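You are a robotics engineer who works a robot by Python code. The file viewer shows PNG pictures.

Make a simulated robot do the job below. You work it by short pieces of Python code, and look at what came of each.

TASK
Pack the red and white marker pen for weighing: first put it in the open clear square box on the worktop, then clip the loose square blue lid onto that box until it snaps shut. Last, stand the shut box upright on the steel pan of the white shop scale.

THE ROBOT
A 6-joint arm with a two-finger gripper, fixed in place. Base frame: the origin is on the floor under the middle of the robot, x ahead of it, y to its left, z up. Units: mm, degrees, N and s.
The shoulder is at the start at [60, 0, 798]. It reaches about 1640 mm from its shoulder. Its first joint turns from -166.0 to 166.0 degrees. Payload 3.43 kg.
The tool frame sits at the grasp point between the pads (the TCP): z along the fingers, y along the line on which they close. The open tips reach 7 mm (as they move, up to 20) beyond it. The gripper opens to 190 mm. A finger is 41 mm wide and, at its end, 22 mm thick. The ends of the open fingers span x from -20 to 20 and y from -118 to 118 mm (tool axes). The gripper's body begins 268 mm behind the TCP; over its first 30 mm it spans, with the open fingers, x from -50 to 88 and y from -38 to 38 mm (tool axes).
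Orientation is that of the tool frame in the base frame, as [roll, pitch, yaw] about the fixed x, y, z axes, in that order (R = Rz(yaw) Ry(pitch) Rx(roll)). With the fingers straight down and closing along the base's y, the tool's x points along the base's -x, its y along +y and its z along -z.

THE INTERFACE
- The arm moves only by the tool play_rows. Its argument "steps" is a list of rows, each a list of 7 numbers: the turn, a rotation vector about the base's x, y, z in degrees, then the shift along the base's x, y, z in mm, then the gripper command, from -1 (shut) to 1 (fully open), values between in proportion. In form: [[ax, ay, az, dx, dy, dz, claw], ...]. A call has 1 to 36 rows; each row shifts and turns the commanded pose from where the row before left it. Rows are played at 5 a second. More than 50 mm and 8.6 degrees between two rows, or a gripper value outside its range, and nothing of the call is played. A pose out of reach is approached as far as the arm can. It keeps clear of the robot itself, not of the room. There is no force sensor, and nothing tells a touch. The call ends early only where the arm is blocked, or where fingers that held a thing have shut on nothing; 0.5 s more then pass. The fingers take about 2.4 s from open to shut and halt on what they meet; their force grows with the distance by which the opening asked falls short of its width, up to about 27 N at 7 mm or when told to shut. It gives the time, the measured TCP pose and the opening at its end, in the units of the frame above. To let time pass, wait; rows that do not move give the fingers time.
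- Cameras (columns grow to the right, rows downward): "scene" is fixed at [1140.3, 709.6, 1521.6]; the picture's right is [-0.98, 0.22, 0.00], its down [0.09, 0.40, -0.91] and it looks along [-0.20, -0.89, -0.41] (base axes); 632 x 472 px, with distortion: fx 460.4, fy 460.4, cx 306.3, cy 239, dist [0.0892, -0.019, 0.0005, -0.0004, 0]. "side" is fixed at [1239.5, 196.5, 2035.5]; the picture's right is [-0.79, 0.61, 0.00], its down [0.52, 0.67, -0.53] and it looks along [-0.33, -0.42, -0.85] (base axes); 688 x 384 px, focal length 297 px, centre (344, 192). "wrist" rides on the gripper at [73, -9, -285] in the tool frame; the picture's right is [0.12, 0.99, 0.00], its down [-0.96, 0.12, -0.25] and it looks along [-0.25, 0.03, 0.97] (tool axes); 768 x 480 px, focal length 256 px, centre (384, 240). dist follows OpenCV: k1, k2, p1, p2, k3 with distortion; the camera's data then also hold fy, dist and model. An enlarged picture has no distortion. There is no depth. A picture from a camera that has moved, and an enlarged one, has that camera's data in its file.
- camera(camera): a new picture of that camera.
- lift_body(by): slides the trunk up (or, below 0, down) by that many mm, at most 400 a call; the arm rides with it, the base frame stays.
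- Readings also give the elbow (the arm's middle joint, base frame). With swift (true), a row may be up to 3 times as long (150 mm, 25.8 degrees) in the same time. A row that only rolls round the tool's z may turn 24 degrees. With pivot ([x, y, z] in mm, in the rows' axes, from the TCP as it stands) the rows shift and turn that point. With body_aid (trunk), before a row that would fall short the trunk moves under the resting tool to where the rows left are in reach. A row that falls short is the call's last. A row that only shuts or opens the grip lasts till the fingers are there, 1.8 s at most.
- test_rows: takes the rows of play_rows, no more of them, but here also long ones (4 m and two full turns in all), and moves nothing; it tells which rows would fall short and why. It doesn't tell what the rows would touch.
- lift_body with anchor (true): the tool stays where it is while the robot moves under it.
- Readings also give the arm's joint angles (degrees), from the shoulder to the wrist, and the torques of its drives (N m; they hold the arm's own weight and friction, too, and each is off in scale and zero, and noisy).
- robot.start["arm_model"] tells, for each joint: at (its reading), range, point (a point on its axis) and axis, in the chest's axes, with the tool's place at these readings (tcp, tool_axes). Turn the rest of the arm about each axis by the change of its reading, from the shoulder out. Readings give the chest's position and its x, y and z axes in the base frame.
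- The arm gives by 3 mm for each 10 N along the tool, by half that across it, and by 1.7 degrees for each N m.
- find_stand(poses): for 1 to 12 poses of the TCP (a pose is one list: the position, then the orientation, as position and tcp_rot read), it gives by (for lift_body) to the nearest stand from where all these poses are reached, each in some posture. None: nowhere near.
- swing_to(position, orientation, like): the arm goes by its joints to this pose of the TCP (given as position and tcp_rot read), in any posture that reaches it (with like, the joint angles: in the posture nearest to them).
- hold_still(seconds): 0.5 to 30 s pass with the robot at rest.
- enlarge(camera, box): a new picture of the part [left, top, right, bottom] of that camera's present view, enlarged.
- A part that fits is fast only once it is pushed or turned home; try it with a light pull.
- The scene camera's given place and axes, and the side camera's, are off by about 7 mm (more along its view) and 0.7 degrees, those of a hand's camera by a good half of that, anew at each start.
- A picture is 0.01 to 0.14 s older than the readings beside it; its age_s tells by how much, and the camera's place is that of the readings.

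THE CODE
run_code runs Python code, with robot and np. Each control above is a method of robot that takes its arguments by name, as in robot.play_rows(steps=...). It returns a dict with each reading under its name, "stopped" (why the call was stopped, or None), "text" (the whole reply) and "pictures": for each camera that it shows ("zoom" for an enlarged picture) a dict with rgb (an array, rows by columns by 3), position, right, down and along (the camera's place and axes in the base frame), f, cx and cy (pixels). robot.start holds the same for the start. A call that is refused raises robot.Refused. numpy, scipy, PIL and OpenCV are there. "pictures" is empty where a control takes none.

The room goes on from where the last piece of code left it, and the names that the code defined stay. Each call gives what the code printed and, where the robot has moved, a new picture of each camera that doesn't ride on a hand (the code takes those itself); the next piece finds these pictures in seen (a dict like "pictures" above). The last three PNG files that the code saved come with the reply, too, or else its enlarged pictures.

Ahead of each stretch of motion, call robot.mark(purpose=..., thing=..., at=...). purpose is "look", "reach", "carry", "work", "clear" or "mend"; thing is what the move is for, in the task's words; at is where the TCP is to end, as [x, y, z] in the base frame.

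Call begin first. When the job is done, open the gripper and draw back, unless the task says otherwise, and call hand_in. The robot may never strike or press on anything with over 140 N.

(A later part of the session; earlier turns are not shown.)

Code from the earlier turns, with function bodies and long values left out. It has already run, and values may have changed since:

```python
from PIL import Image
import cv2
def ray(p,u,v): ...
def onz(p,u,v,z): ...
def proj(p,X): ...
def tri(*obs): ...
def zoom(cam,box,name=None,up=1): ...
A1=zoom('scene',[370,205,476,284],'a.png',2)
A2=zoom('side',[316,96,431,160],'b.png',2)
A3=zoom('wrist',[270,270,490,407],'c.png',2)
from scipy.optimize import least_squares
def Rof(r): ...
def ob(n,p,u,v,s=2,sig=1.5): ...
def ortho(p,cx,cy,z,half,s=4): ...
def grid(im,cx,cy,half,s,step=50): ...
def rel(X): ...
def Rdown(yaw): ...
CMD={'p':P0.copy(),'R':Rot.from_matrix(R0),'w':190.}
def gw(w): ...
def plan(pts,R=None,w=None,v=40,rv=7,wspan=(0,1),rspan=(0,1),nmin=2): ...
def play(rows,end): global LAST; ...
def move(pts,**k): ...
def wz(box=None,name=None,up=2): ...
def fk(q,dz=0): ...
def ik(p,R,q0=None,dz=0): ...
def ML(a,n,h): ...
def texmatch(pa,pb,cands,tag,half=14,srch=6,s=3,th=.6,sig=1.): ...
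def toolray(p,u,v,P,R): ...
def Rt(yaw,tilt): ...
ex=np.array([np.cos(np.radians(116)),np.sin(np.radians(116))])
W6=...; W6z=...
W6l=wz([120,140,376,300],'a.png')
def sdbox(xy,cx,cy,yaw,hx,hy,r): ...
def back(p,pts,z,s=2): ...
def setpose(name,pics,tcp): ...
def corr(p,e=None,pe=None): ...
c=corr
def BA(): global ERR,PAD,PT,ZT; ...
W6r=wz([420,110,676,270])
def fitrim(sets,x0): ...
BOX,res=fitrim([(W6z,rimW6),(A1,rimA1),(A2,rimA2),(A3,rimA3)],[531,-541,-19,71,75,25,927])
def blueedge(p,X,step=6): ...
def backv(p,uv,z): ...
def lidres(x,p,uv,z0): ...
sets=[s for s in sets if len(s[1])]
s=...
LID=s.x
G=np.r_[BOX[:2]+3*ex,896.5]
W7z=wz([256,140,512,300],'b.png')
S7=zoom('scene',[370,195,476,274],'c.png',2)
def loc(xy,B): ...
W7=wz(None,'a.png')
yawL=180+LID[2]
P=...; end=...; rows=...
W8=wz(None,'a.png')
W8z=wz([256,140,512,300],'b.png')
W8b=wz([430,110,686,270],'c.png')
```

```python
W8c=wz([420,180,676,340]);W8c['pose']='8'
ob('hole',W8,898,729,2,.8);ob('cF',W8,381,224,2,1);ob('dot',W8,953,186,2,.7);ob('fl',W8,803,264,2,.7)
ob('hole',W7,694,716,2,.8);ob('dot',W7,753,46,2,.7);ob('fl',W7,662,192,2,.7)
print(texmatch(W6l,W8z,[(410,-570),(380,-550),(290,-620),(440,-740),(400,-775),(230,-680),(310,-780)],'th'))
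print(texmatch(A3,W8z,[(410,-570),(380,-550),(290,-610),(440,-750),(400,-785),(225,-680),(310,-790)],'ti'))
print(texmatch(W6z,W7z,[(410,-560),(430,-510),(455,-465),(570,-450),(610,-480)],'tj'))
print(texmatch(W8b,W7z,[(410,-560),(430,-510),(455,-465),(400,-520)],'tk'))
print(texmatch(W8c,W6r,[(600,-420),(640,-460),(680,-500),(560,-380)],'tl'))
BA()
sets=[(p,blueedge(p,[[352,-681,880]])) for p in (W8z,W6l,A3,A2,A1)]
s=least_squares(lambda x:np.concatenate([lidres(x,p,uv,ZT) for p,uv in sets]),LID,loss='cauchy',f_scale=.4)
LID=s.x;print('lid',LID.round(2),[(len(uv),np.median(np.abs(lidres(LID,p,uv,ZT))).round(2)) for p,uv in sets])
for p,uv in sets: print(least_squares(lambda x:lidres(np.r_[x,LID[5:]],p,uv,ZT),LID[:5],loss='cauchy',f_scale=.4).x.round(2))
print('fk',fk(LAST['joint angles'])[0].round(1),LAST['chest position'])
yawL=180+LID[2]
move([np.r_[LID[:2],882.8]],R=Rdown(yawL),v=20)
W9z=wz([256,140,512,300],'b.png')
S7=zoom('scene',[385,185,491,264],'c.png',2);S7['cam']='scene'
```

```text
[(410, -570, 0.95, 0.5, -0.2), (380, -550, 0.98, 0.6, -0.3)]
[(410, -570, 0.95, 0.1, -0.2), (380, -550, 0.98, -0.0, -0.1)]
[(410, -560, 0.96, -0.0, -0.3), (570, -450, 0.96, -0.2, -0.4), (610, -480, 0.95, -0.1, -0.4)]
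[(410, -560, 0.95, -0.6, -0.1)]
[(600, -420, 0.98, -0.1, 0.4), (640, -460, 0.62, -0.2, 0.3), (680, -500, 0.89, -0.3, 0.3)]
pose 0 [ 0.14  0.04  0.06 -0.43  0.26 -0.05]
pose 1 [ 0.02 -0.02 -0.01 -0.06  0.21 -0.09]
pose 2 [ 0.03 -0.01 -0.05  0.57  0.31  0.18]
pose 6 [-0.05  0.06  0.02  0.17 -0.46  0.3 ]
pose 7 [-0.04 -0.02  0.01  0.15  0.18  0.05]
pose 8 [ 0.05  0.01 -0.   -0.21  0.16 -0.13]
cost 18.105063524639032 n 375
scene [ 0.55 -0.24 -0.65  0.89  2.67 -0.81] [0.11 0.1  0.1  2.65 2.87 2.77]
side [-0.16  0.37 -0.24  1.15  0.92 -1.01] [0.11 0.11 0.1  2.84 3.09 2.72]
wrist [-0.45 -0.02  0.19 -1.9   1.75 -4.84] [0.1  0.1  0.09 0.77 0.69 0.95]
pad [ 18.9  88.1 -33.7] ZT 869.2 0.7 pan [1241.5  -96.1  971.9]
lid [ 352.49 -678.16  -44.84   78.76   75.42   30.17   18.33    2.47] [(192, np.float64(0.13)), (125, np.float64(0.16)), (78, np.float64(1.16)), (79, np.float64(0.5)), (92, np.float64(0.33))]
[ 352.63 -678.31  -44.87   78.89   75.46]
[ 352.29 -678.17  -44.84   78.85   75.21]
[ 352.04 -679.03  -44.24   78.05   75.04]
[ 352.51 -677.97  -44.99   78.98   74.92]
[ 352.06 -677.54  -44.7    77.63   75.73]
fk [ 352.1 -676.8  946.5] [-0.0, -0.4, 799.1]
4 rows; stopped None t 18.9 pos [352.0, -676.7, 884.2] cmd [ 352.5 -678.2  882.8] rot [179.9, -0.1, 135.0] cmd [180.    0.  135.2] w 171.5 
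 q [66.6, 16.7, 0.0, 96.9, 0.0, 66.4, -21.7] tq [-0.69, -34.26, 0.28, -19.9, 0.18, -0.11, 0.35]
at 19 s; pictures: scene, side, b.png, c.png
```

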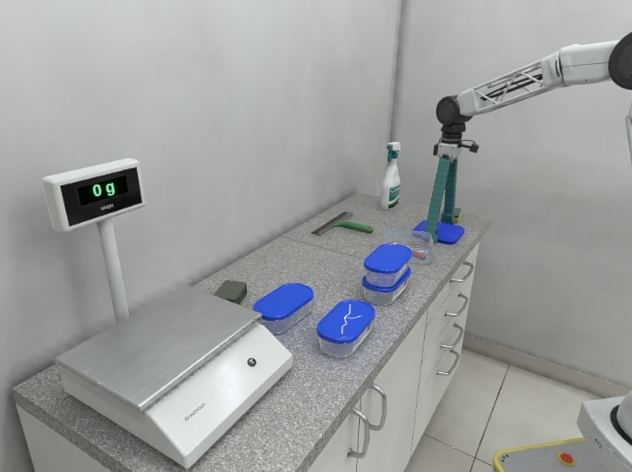

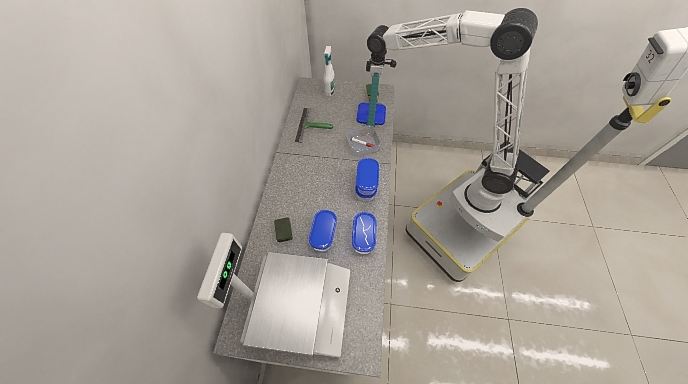

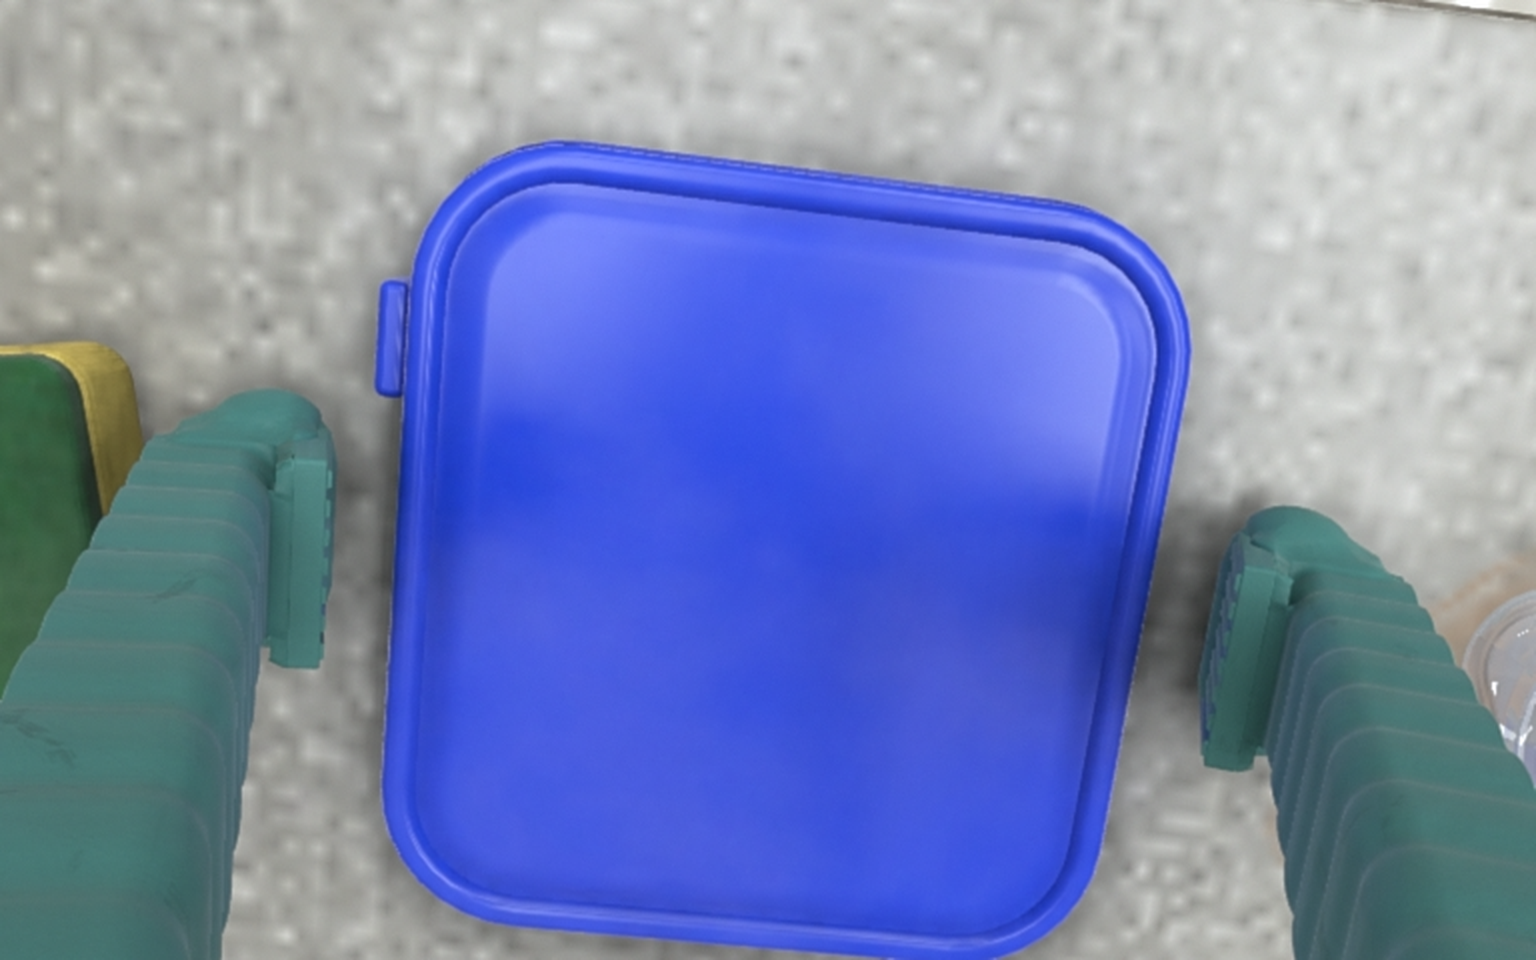

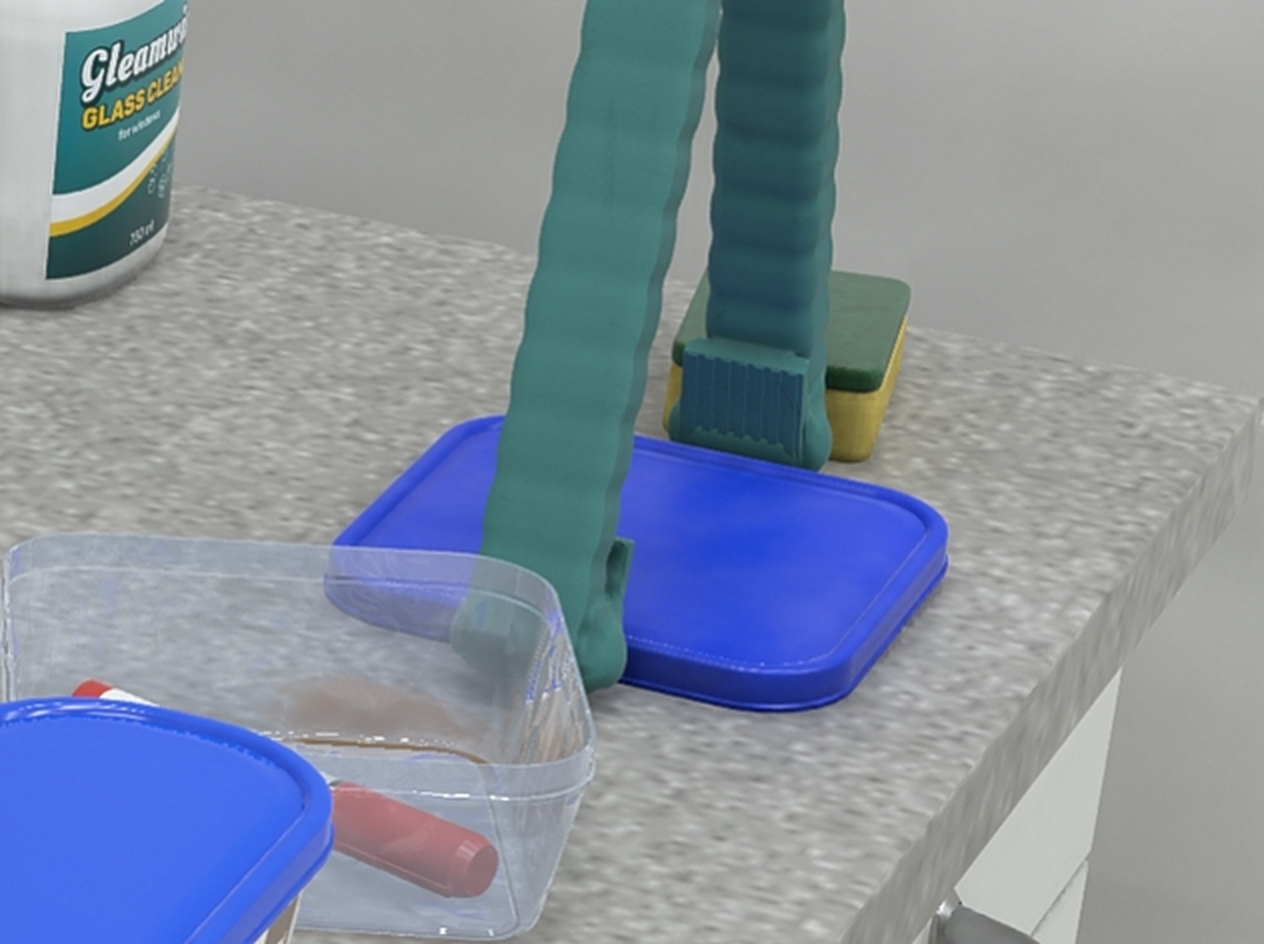

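```python
d=np.array([.4,-.9,-1.2])
play([[0,0,0,*map(float,d),gw(158)],[0,0,0,0,0,0,gw(135)]],dict(p=CMD['p']+d,w=135))
W10z=wz([240,145,528,325],'b.png');PG=np.array(LAST['position']);RG=Rof(LAST)
S7=zoom('scene',[385,185,491,264],'c.png',2);S7['cam']='scene'
uv=blueedge(W10z,[[352,-681,880]])
s=least_squares(lambda x:lidres(np.r_[x,LID[5:]],W10z,uv,ZT),LID[:5],loss='cauchy',f_scale=.4);print(s.x.round(2),len(uv))
```

```text
2 rows; stopped None t 19.8 pos [352.5, -677.9, 884.1] cmd [ 352.9 -679.1  881.6] rot [179.5, -0.1, 135.0] cmd [180.    0.  135.2] w 148.3 
 q [66.9, 17.0, 0.0, 96.6, 0.5, 66.7, -22.2] tq [-1.6, -32.3, 0.36, -18.07, 0.27, 0.07, 0.34]
[ 352.24 -679.12  -44.85   78.53   74.95] 176
at 20 s; pictures: scene, side, b.png, c.png
```

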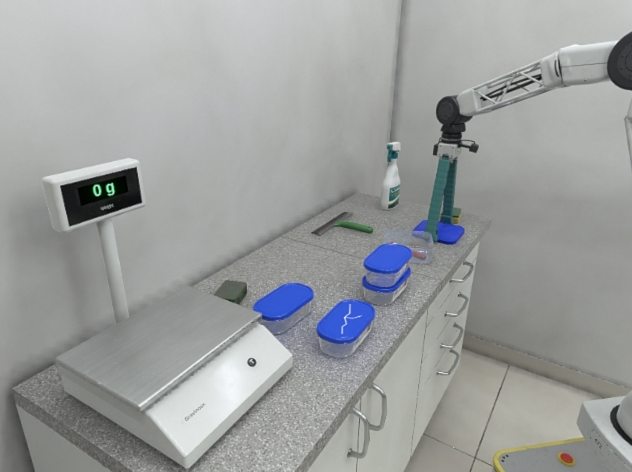

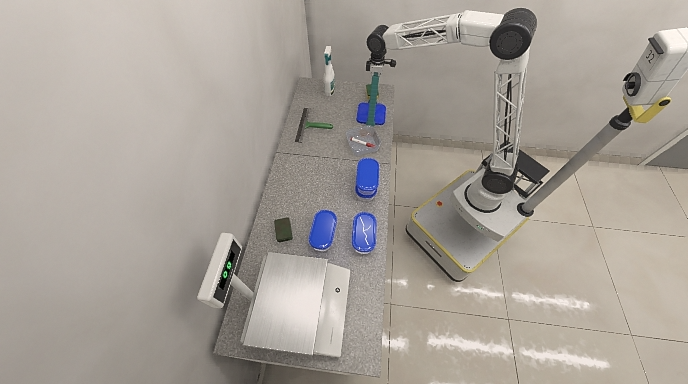

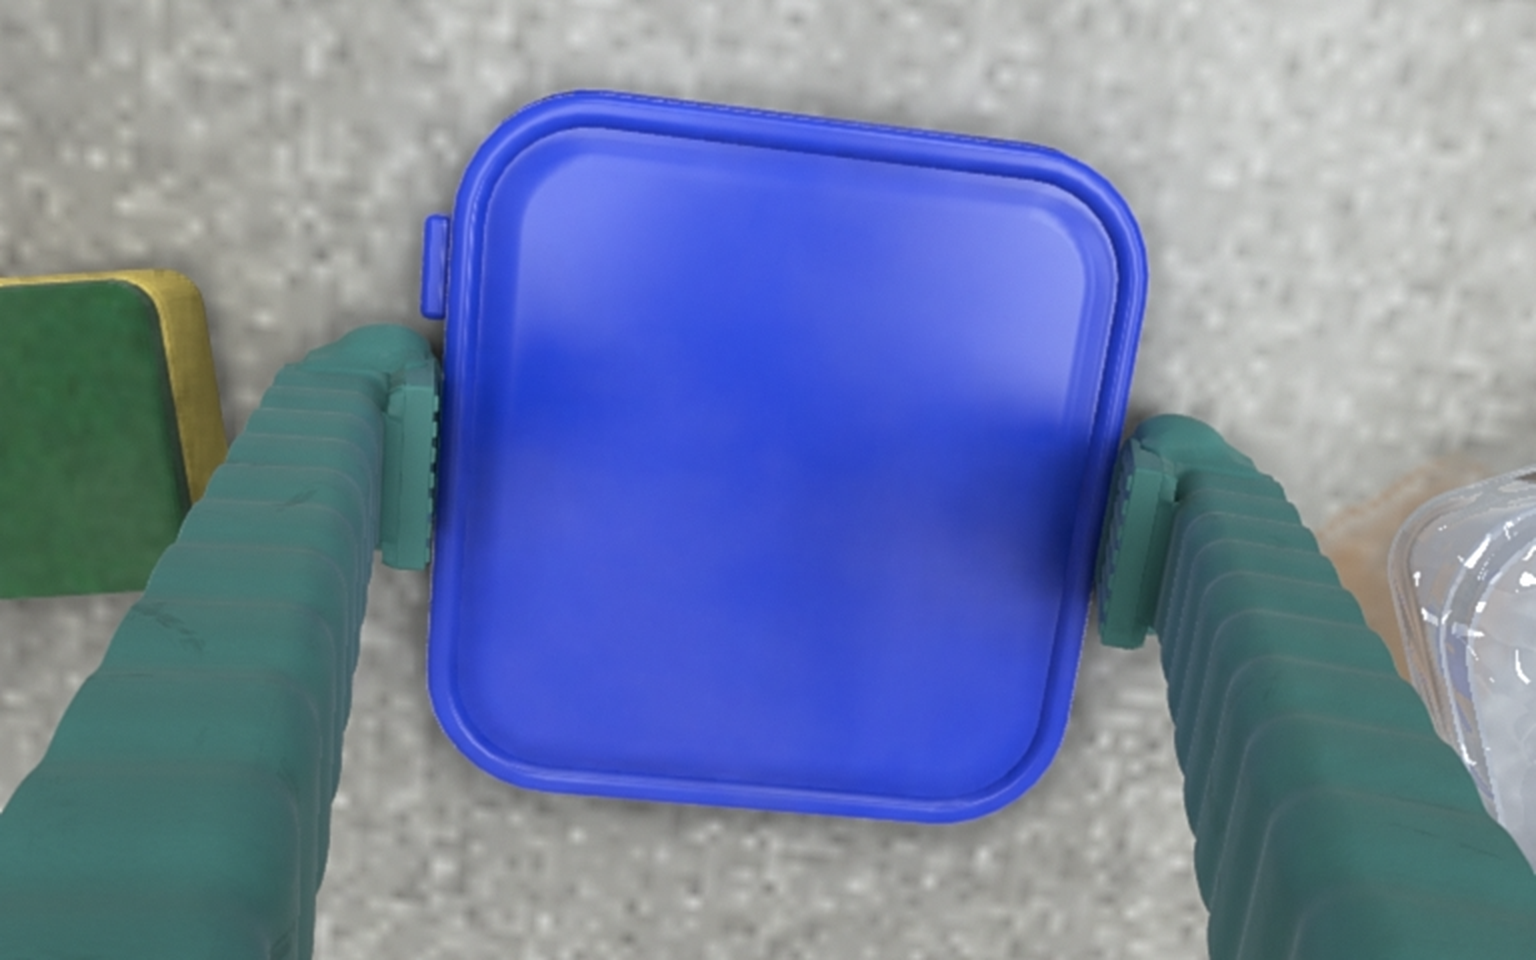

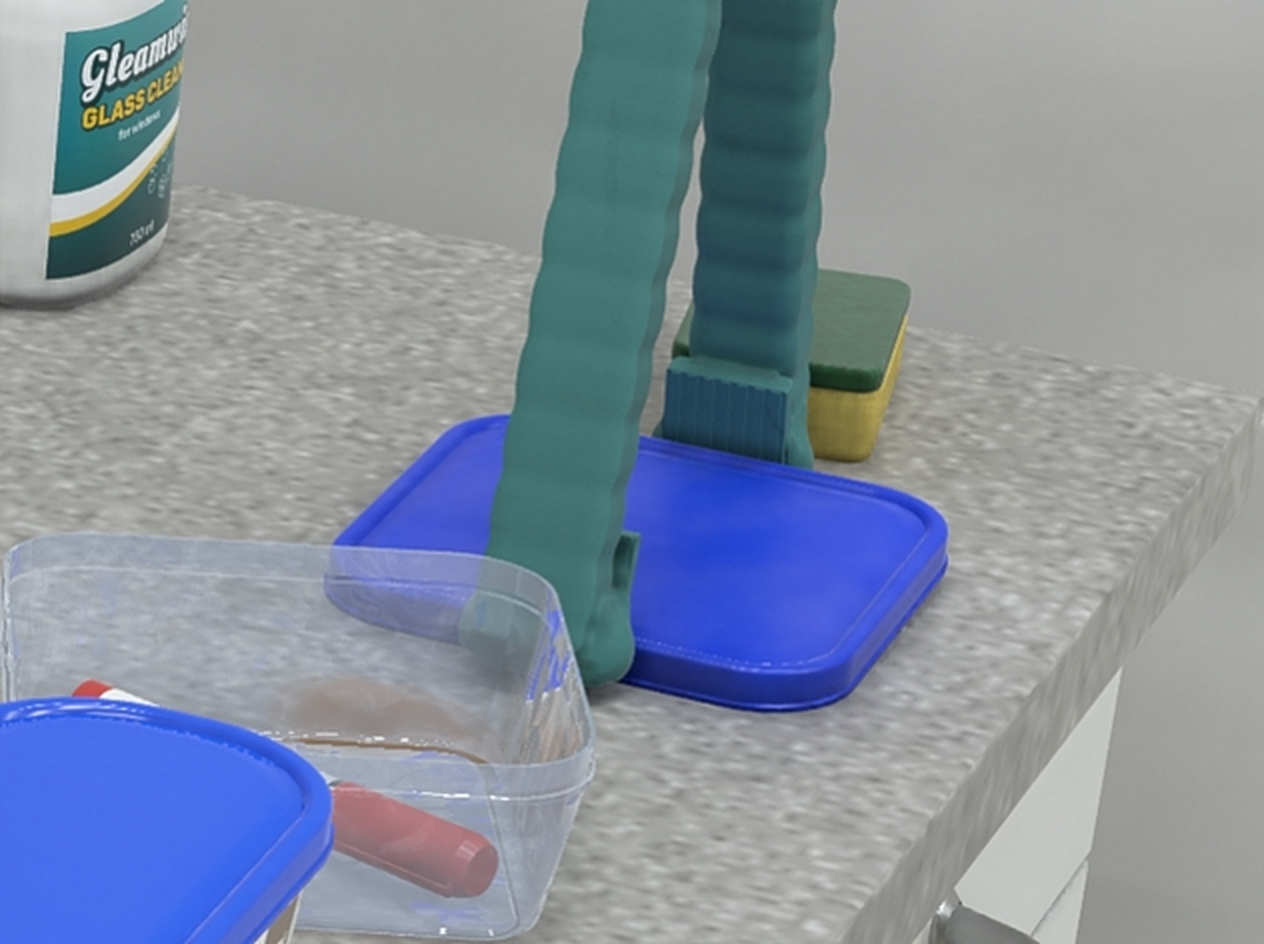

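```python
W10b=wz([450,190,706,350])
def lortho(p,B,z,half=90,s=4):
    n=int(2*half*s);xs=-half+(np.arange(n)+.5)/s;X,Y=np.meshgrid(xs,-xs);a=np.radians(B[2])
    Xw=B[0]+X*np.cos(a)-Y*np.sin(a);Yw=B[1]+X*np.sin(a)+Y*np.cos(a)
    uv=proj(c(p),np.stack([Xw.ravel(),Yw.ravel(),np.full(X.size,z)],1)).astype(np.float32)-.5
    im=cv2.remap(p['rgb'],uv[:,0].reshape(n,n),uv[:,1].reshape(n,n),cv2.INTER_CUBIC)
    sd=sdbox(np.stack([Xw.ravel(),Yw.ravel()],1),*B[:6]).reshape(n,n)
    im[(np.abs(sd)<.14)&((np.degrees(np.arctan2(Y,X))%8)<3)]=[255,0,0]
    return im
ims=[lortho(p,BOX,BOX[6]) for p in (W6z,W7z,W8c,W10b)]
Image.fromarray(np.hstack(ims[:2])).save('a.png');Image.fromarray(np.hstack(ims[2:])).save('b.png')
```

```text
at 20 s; pictures: a.png, b.png
```

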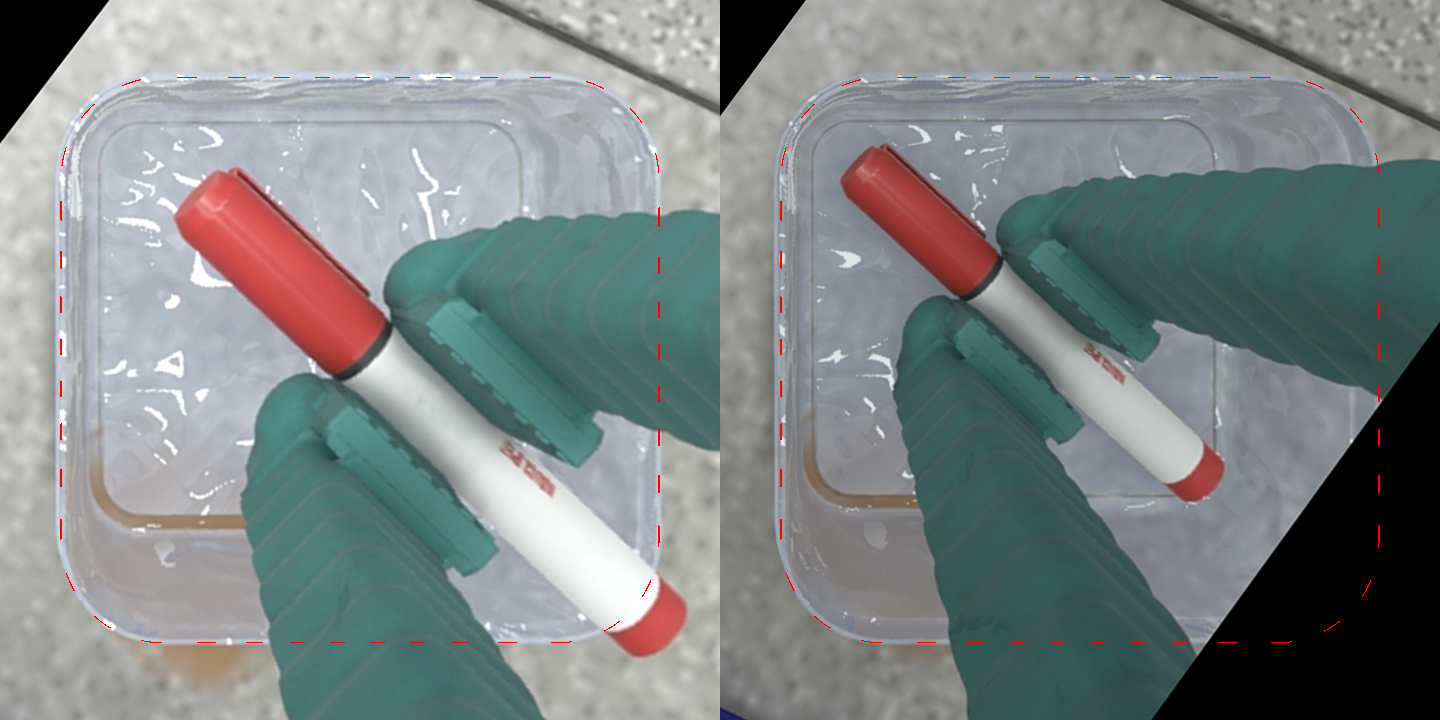

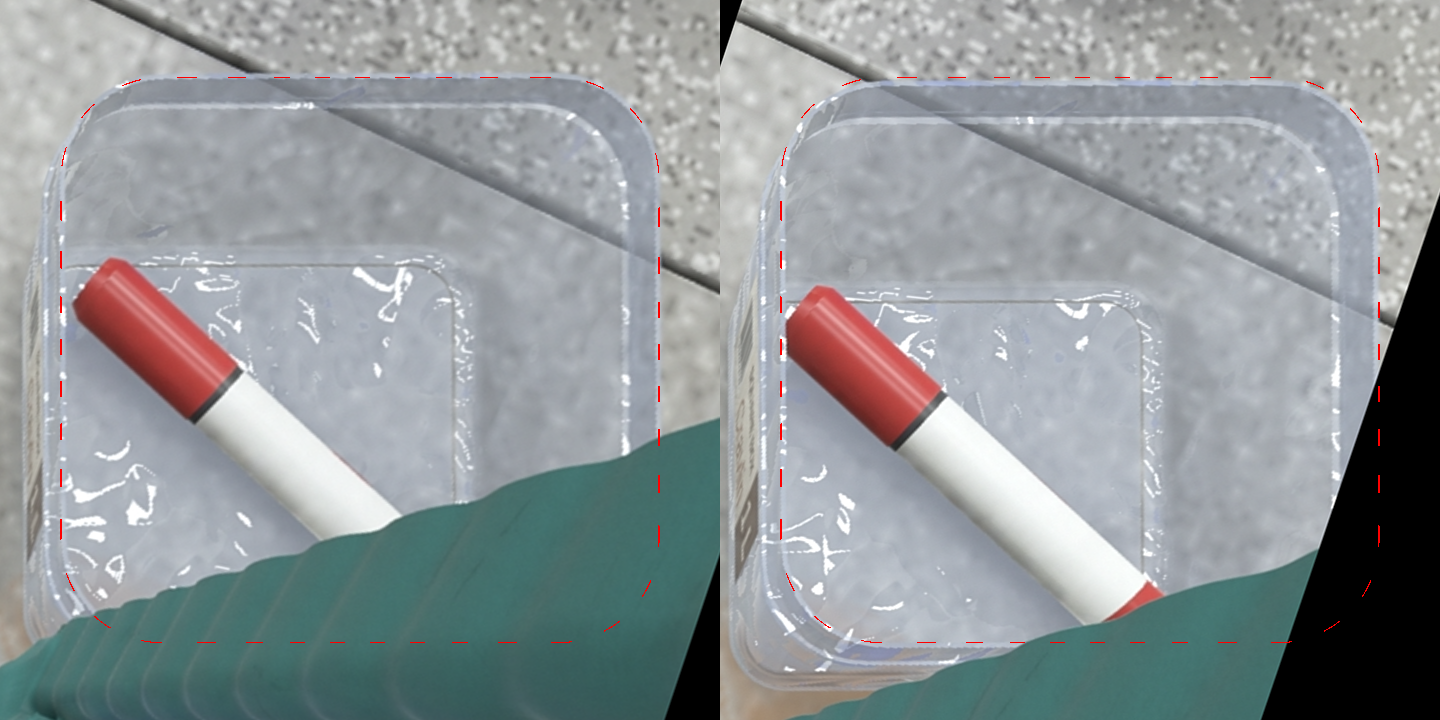

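```python
yawB=180+BOX[2]-0.1
offT=RG.T@(np.r_[s.x[:2],ZT]-PG);print(offT)
RB=Rdown(yawB)
H=np.r_[BOX[:2],0]-RB.apply(offT*[1,.6,0]);H[2]=958
robot.mark(purpose='carry',thing='square blue lid',at=[float(H[0]),float(H[1]),926.])
rows,P,end=plan([CMD['p']+[0,0,95],H+[-8,-6,35],H],R=RB,rspan=(.15,.85),v=32)
for p_ in P[1:]: print(loc(p_[:2],LID),p_[2].round())
play(rows,end)
W11z=wz([240,145,528,325],'a.png');setpose('11',[W11z],LAST['position'])
S8=zoom('scene',[360,195,466,274],'b.png',2);S8['cam']='scene'
S9=zoom('side',[310,100,425,164],'c.png',2);S9['cam']='side'
```

```text
[-0.69978886 -1.17745979 14.86492453]
[[ 0.9 -0.2]] 888.0
[[1.2 1.9]] 907.0
[[ 2.2 10.7]] 934.0
[[ 4.4 29.9]] 958.0
[[ 7.5 56.7]] 974.0
[[11.  86.7]] 982.0
[[ 14.6 117.7]] 986.0
[[ 18.2 148.9]] 986.0
[[ 21.8 179.9]] 984.0
[[ 25.  206.4]] 976.0
[[ 26.7 220.7]] 964.0
[[ 27.1 223.5]] 958.0
12 rows; stopped None t 22.7 pos [528.7, -538.7, 960.5] cmd [ 529.3 -538.8  958. ] rot [179.8, -0.2, 160.0] cmd [180.   0. 160.] w 136.0 
 q [49.0, 13.5, 0.0, 93.1, 0.1, 73.7, -29.0] tq [-1.13, -31.22, 0.12, -20.0, 0.09, -0.17, 0.38]
at 23 s; pictures: scene, side, a.png, b.png, c.png
```

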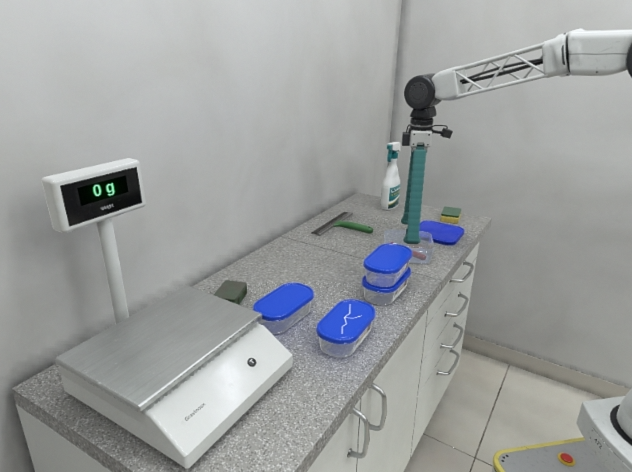

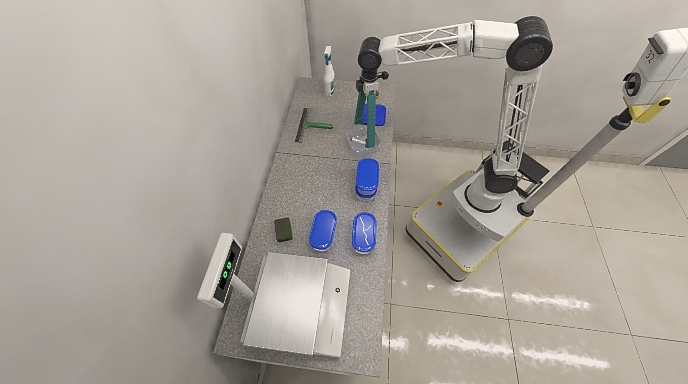

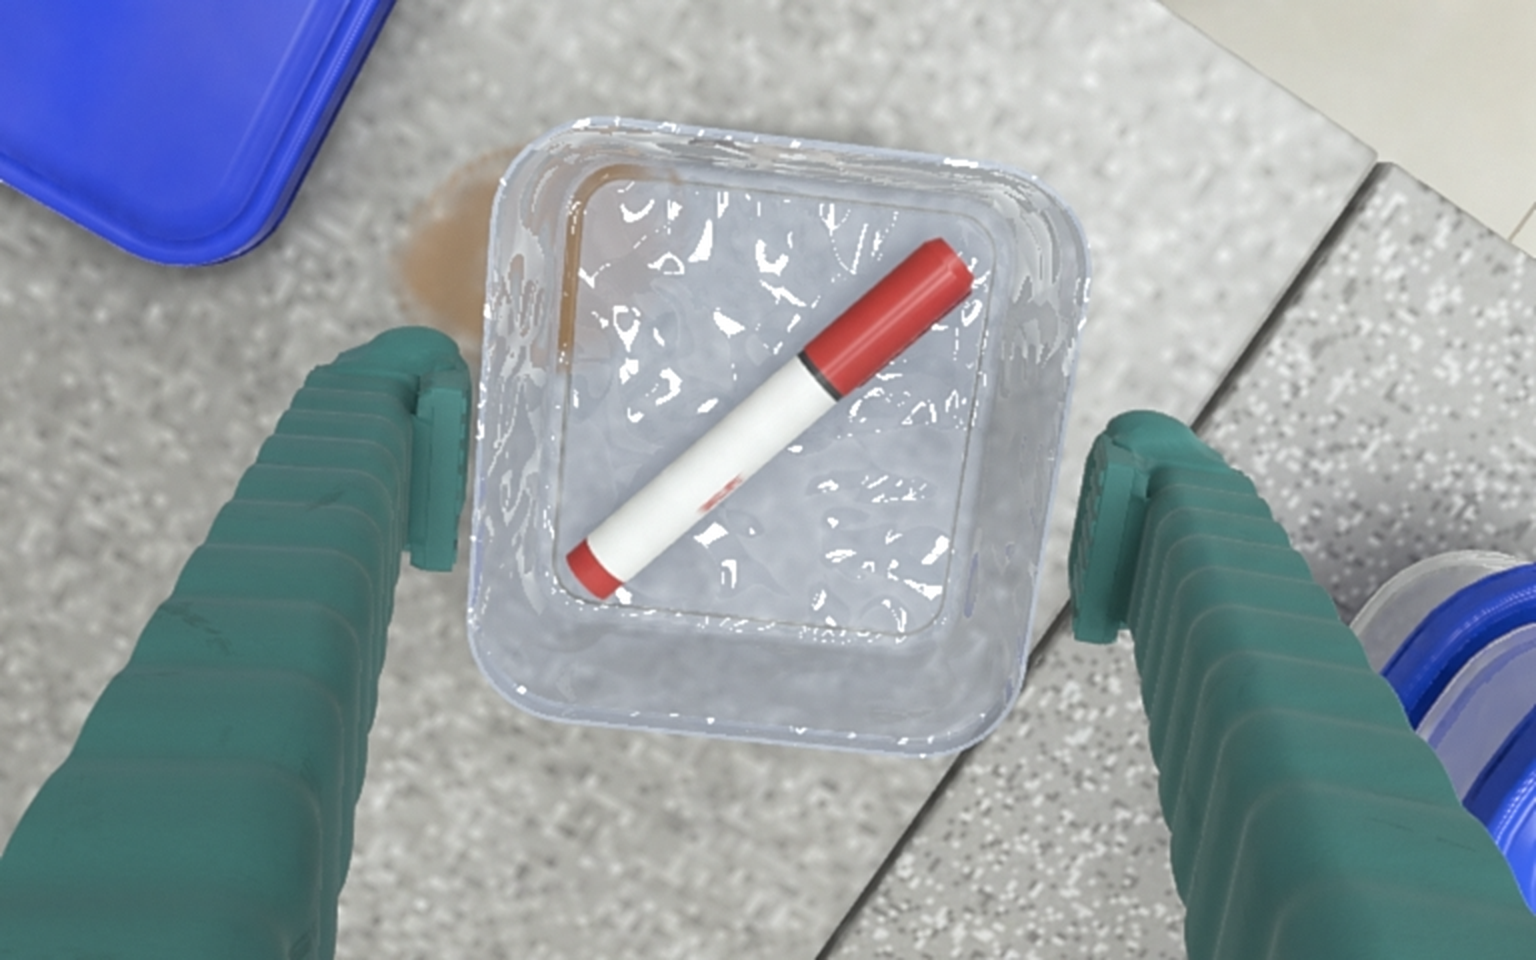

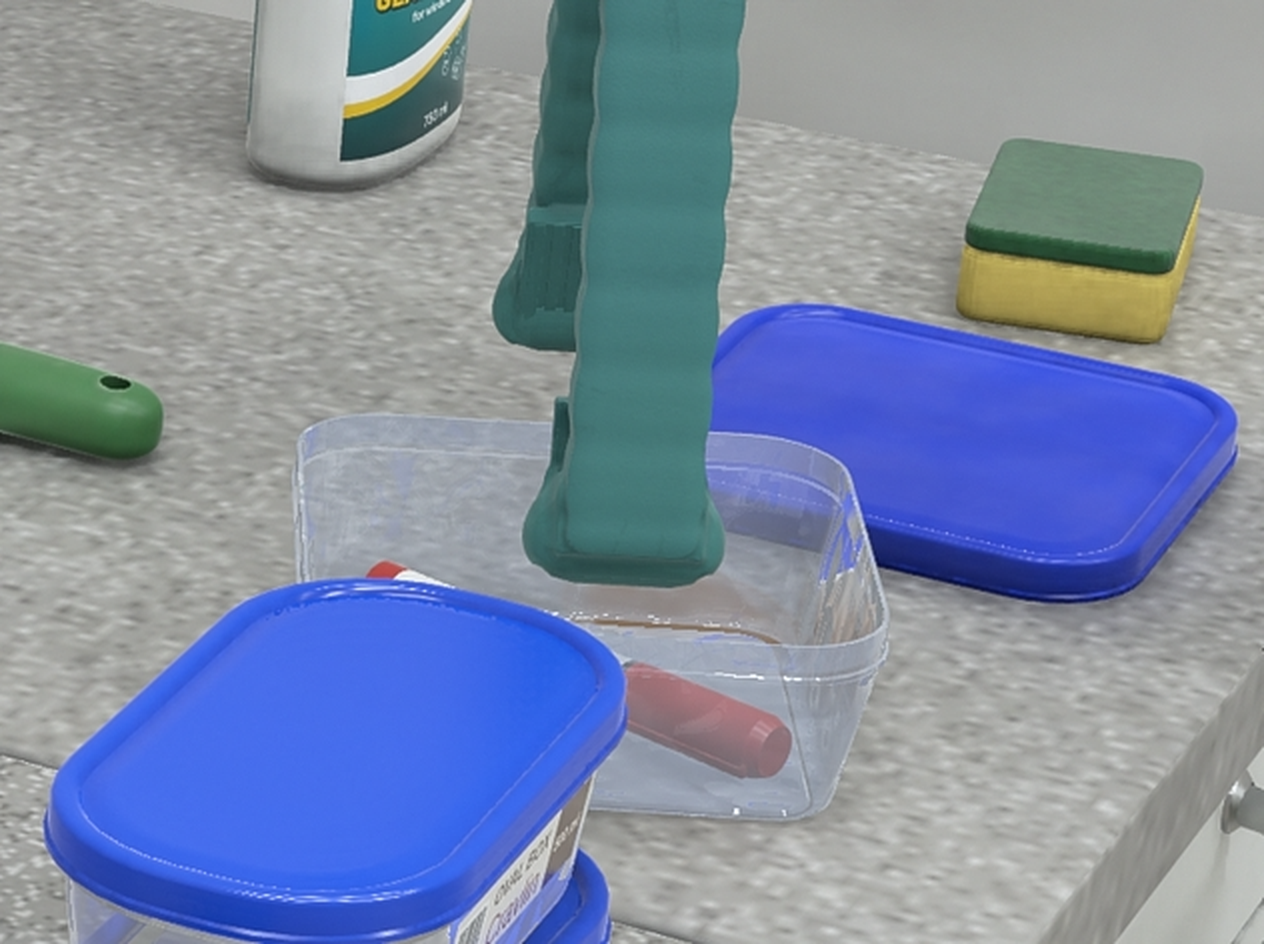

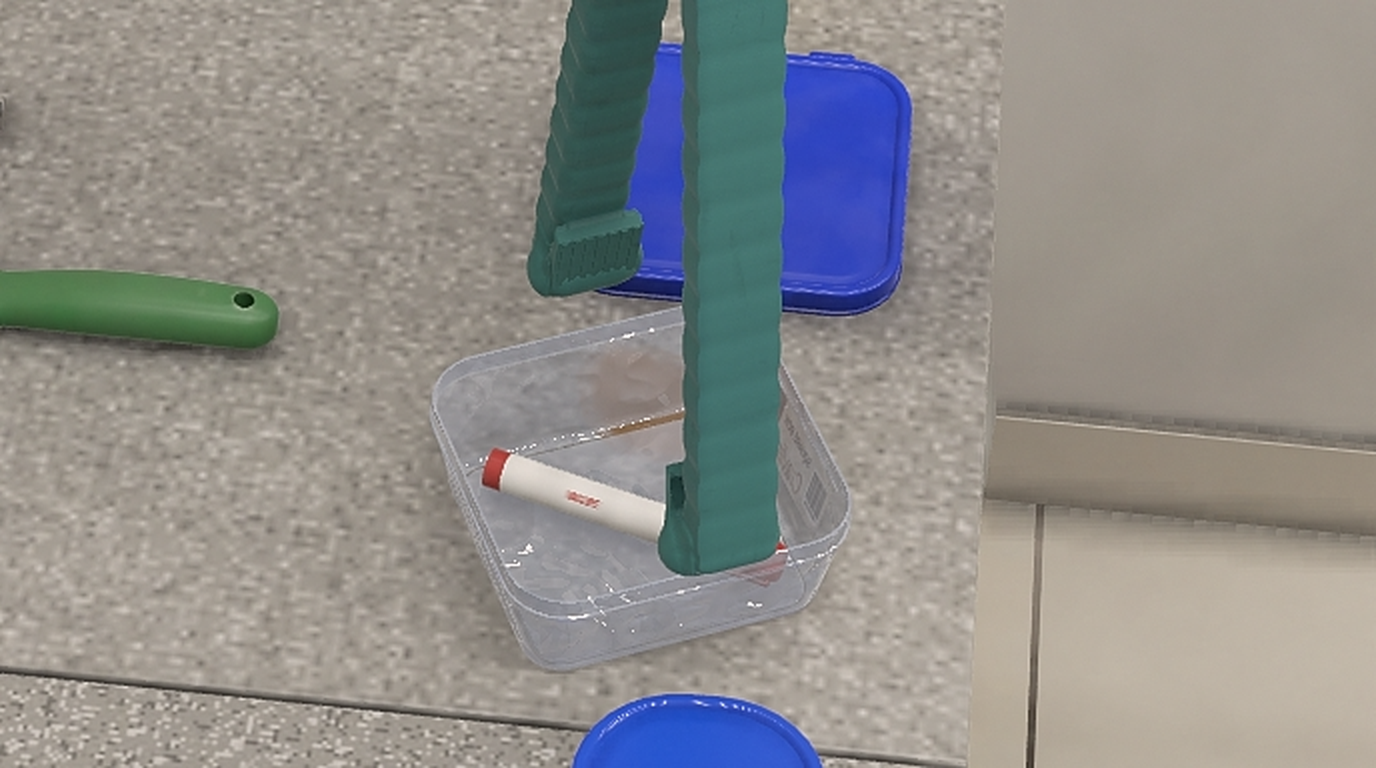

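```python
W11l=wz([150,70,406,230],'a.png');W11l['pose']='11'
uv=blueedge(W11l,[[355,-675,880]])
s=least_squares(lambda x:lidres(np.r_[x,LID[3:]],W11l,uv,ZT),LID[:3],loss='cauchy',f_scale=1.);print(s.x.round(2),len(uv),np.median(np.abs(s.fun)))
LID[:3]=s.x
Image.fromarray(lortho(W11z,BOX,BOX[6],90,5)).save('b.png')
G=np.r_[LID[:2]+[.4,-1.2],880.3]
robot.mark(purpose='mend',thing='square blue lid',at=[float(x) for x in G])
rows,P,end=plan([np.r_[(CMD['p'][:2]+G[:2])/2,985],np.r_[G[:2],985],np.r_[G[:2],925],G],R=Rdown(180+LID[2]),w=170,wspan=(0,.4),rspan=(0,.65),v=32)
for p_ in P[1:]: print(loc(p_[:2],LID),p_[2].round())
a=np.radians(BOX[2]);cc=BOX[:2]+np.array([[np.cos(a),-np.sin(a)],[np.sin(a),np.cos(a)]])@[-49,-45];print('box corner centre in lid frame',loc(cc,LID))
```

```text
[ 356.55 -673.86  -44.43] 111 0.2058728480264307
[[ 28.1 211.4]] 959.0
[[ 25.9 194.7]] 963.0
[[ 22.8 169.6]] 969.0
[[ 19.  140.3]] 975.0
[[ 15.2 110.3]] 980.0
[[11.4 80.2]] 984.0
[[ 7.5 49.9]] 985.0
[[ 3.7 20. ]] 981.0
[[ 1.2 -0.2]] 960.0
[[ 1.1 -0.6]] 930.0
[[ 1.1 -0.6]] 904.0
[[ 1.1 -0.6]] 886.0
[[ 1.1 -0.6]] 880.0
box corner centre in lid frame [[  3.8 155.7]]
at 23 s; pictures: a.png, b.png
```

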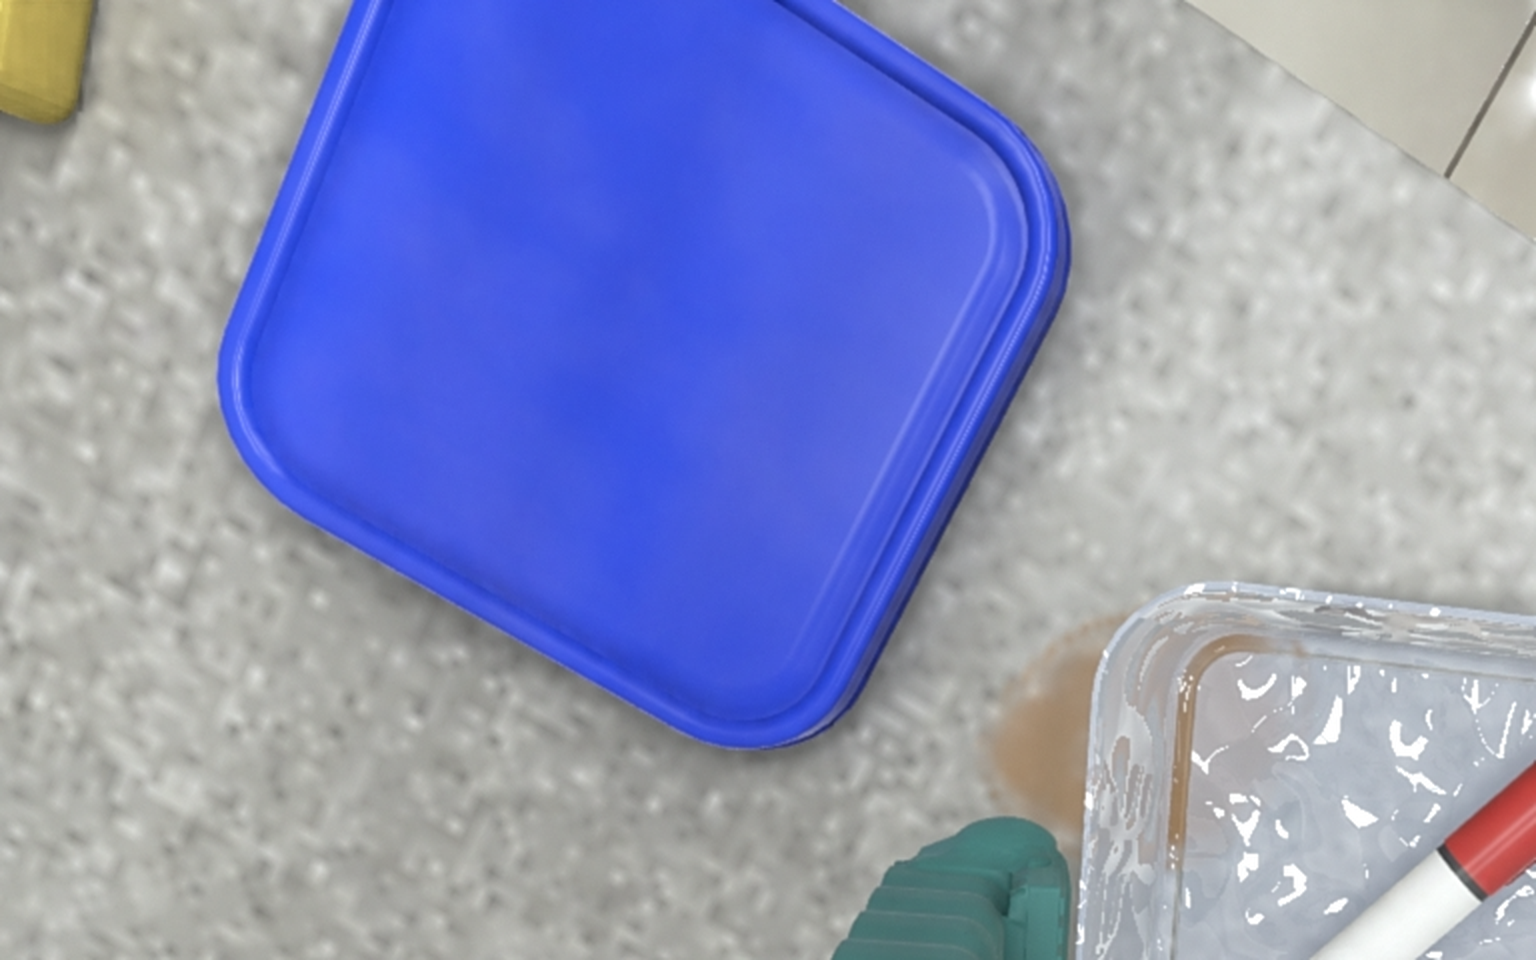

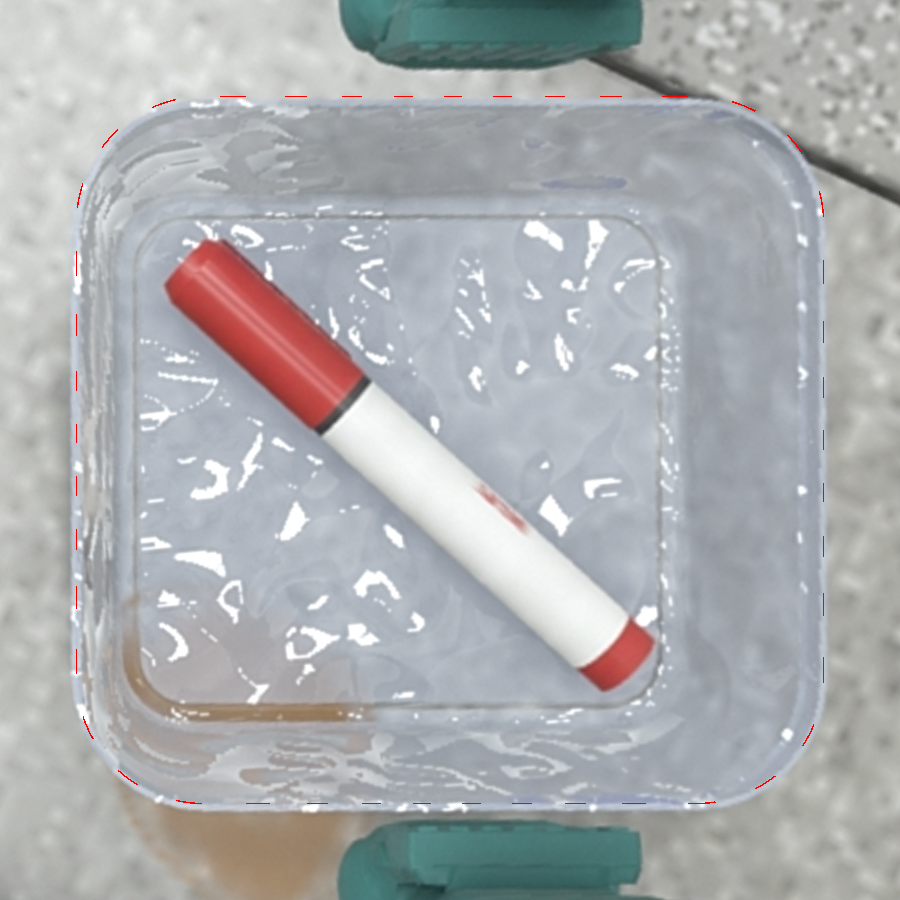

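```python
play(rows,end)
W12z=wz([240,145,528,325],'b.png')
S7=zoom('scene',[385,185,491,264],'c.png',2);S7['cam']='scene'
```

```text
13 rows; stopped None t 25.7 pos [356.3, -674.6, 882.0] cmd [ 357.  -675.1  880.3] rot [179.8, -0.1, 135.7] cmd [180.    0.  135.6] w 170.3 
 q [66.4, 16.8, 0.0, 97.3, 0.3, 66.1, -22.3] tq [-1.2, -34.37, 0.05, -20.48, 0.12, -0.05, 0.41]
at 26 s; pictures: scene, side, b.png, c.png
```

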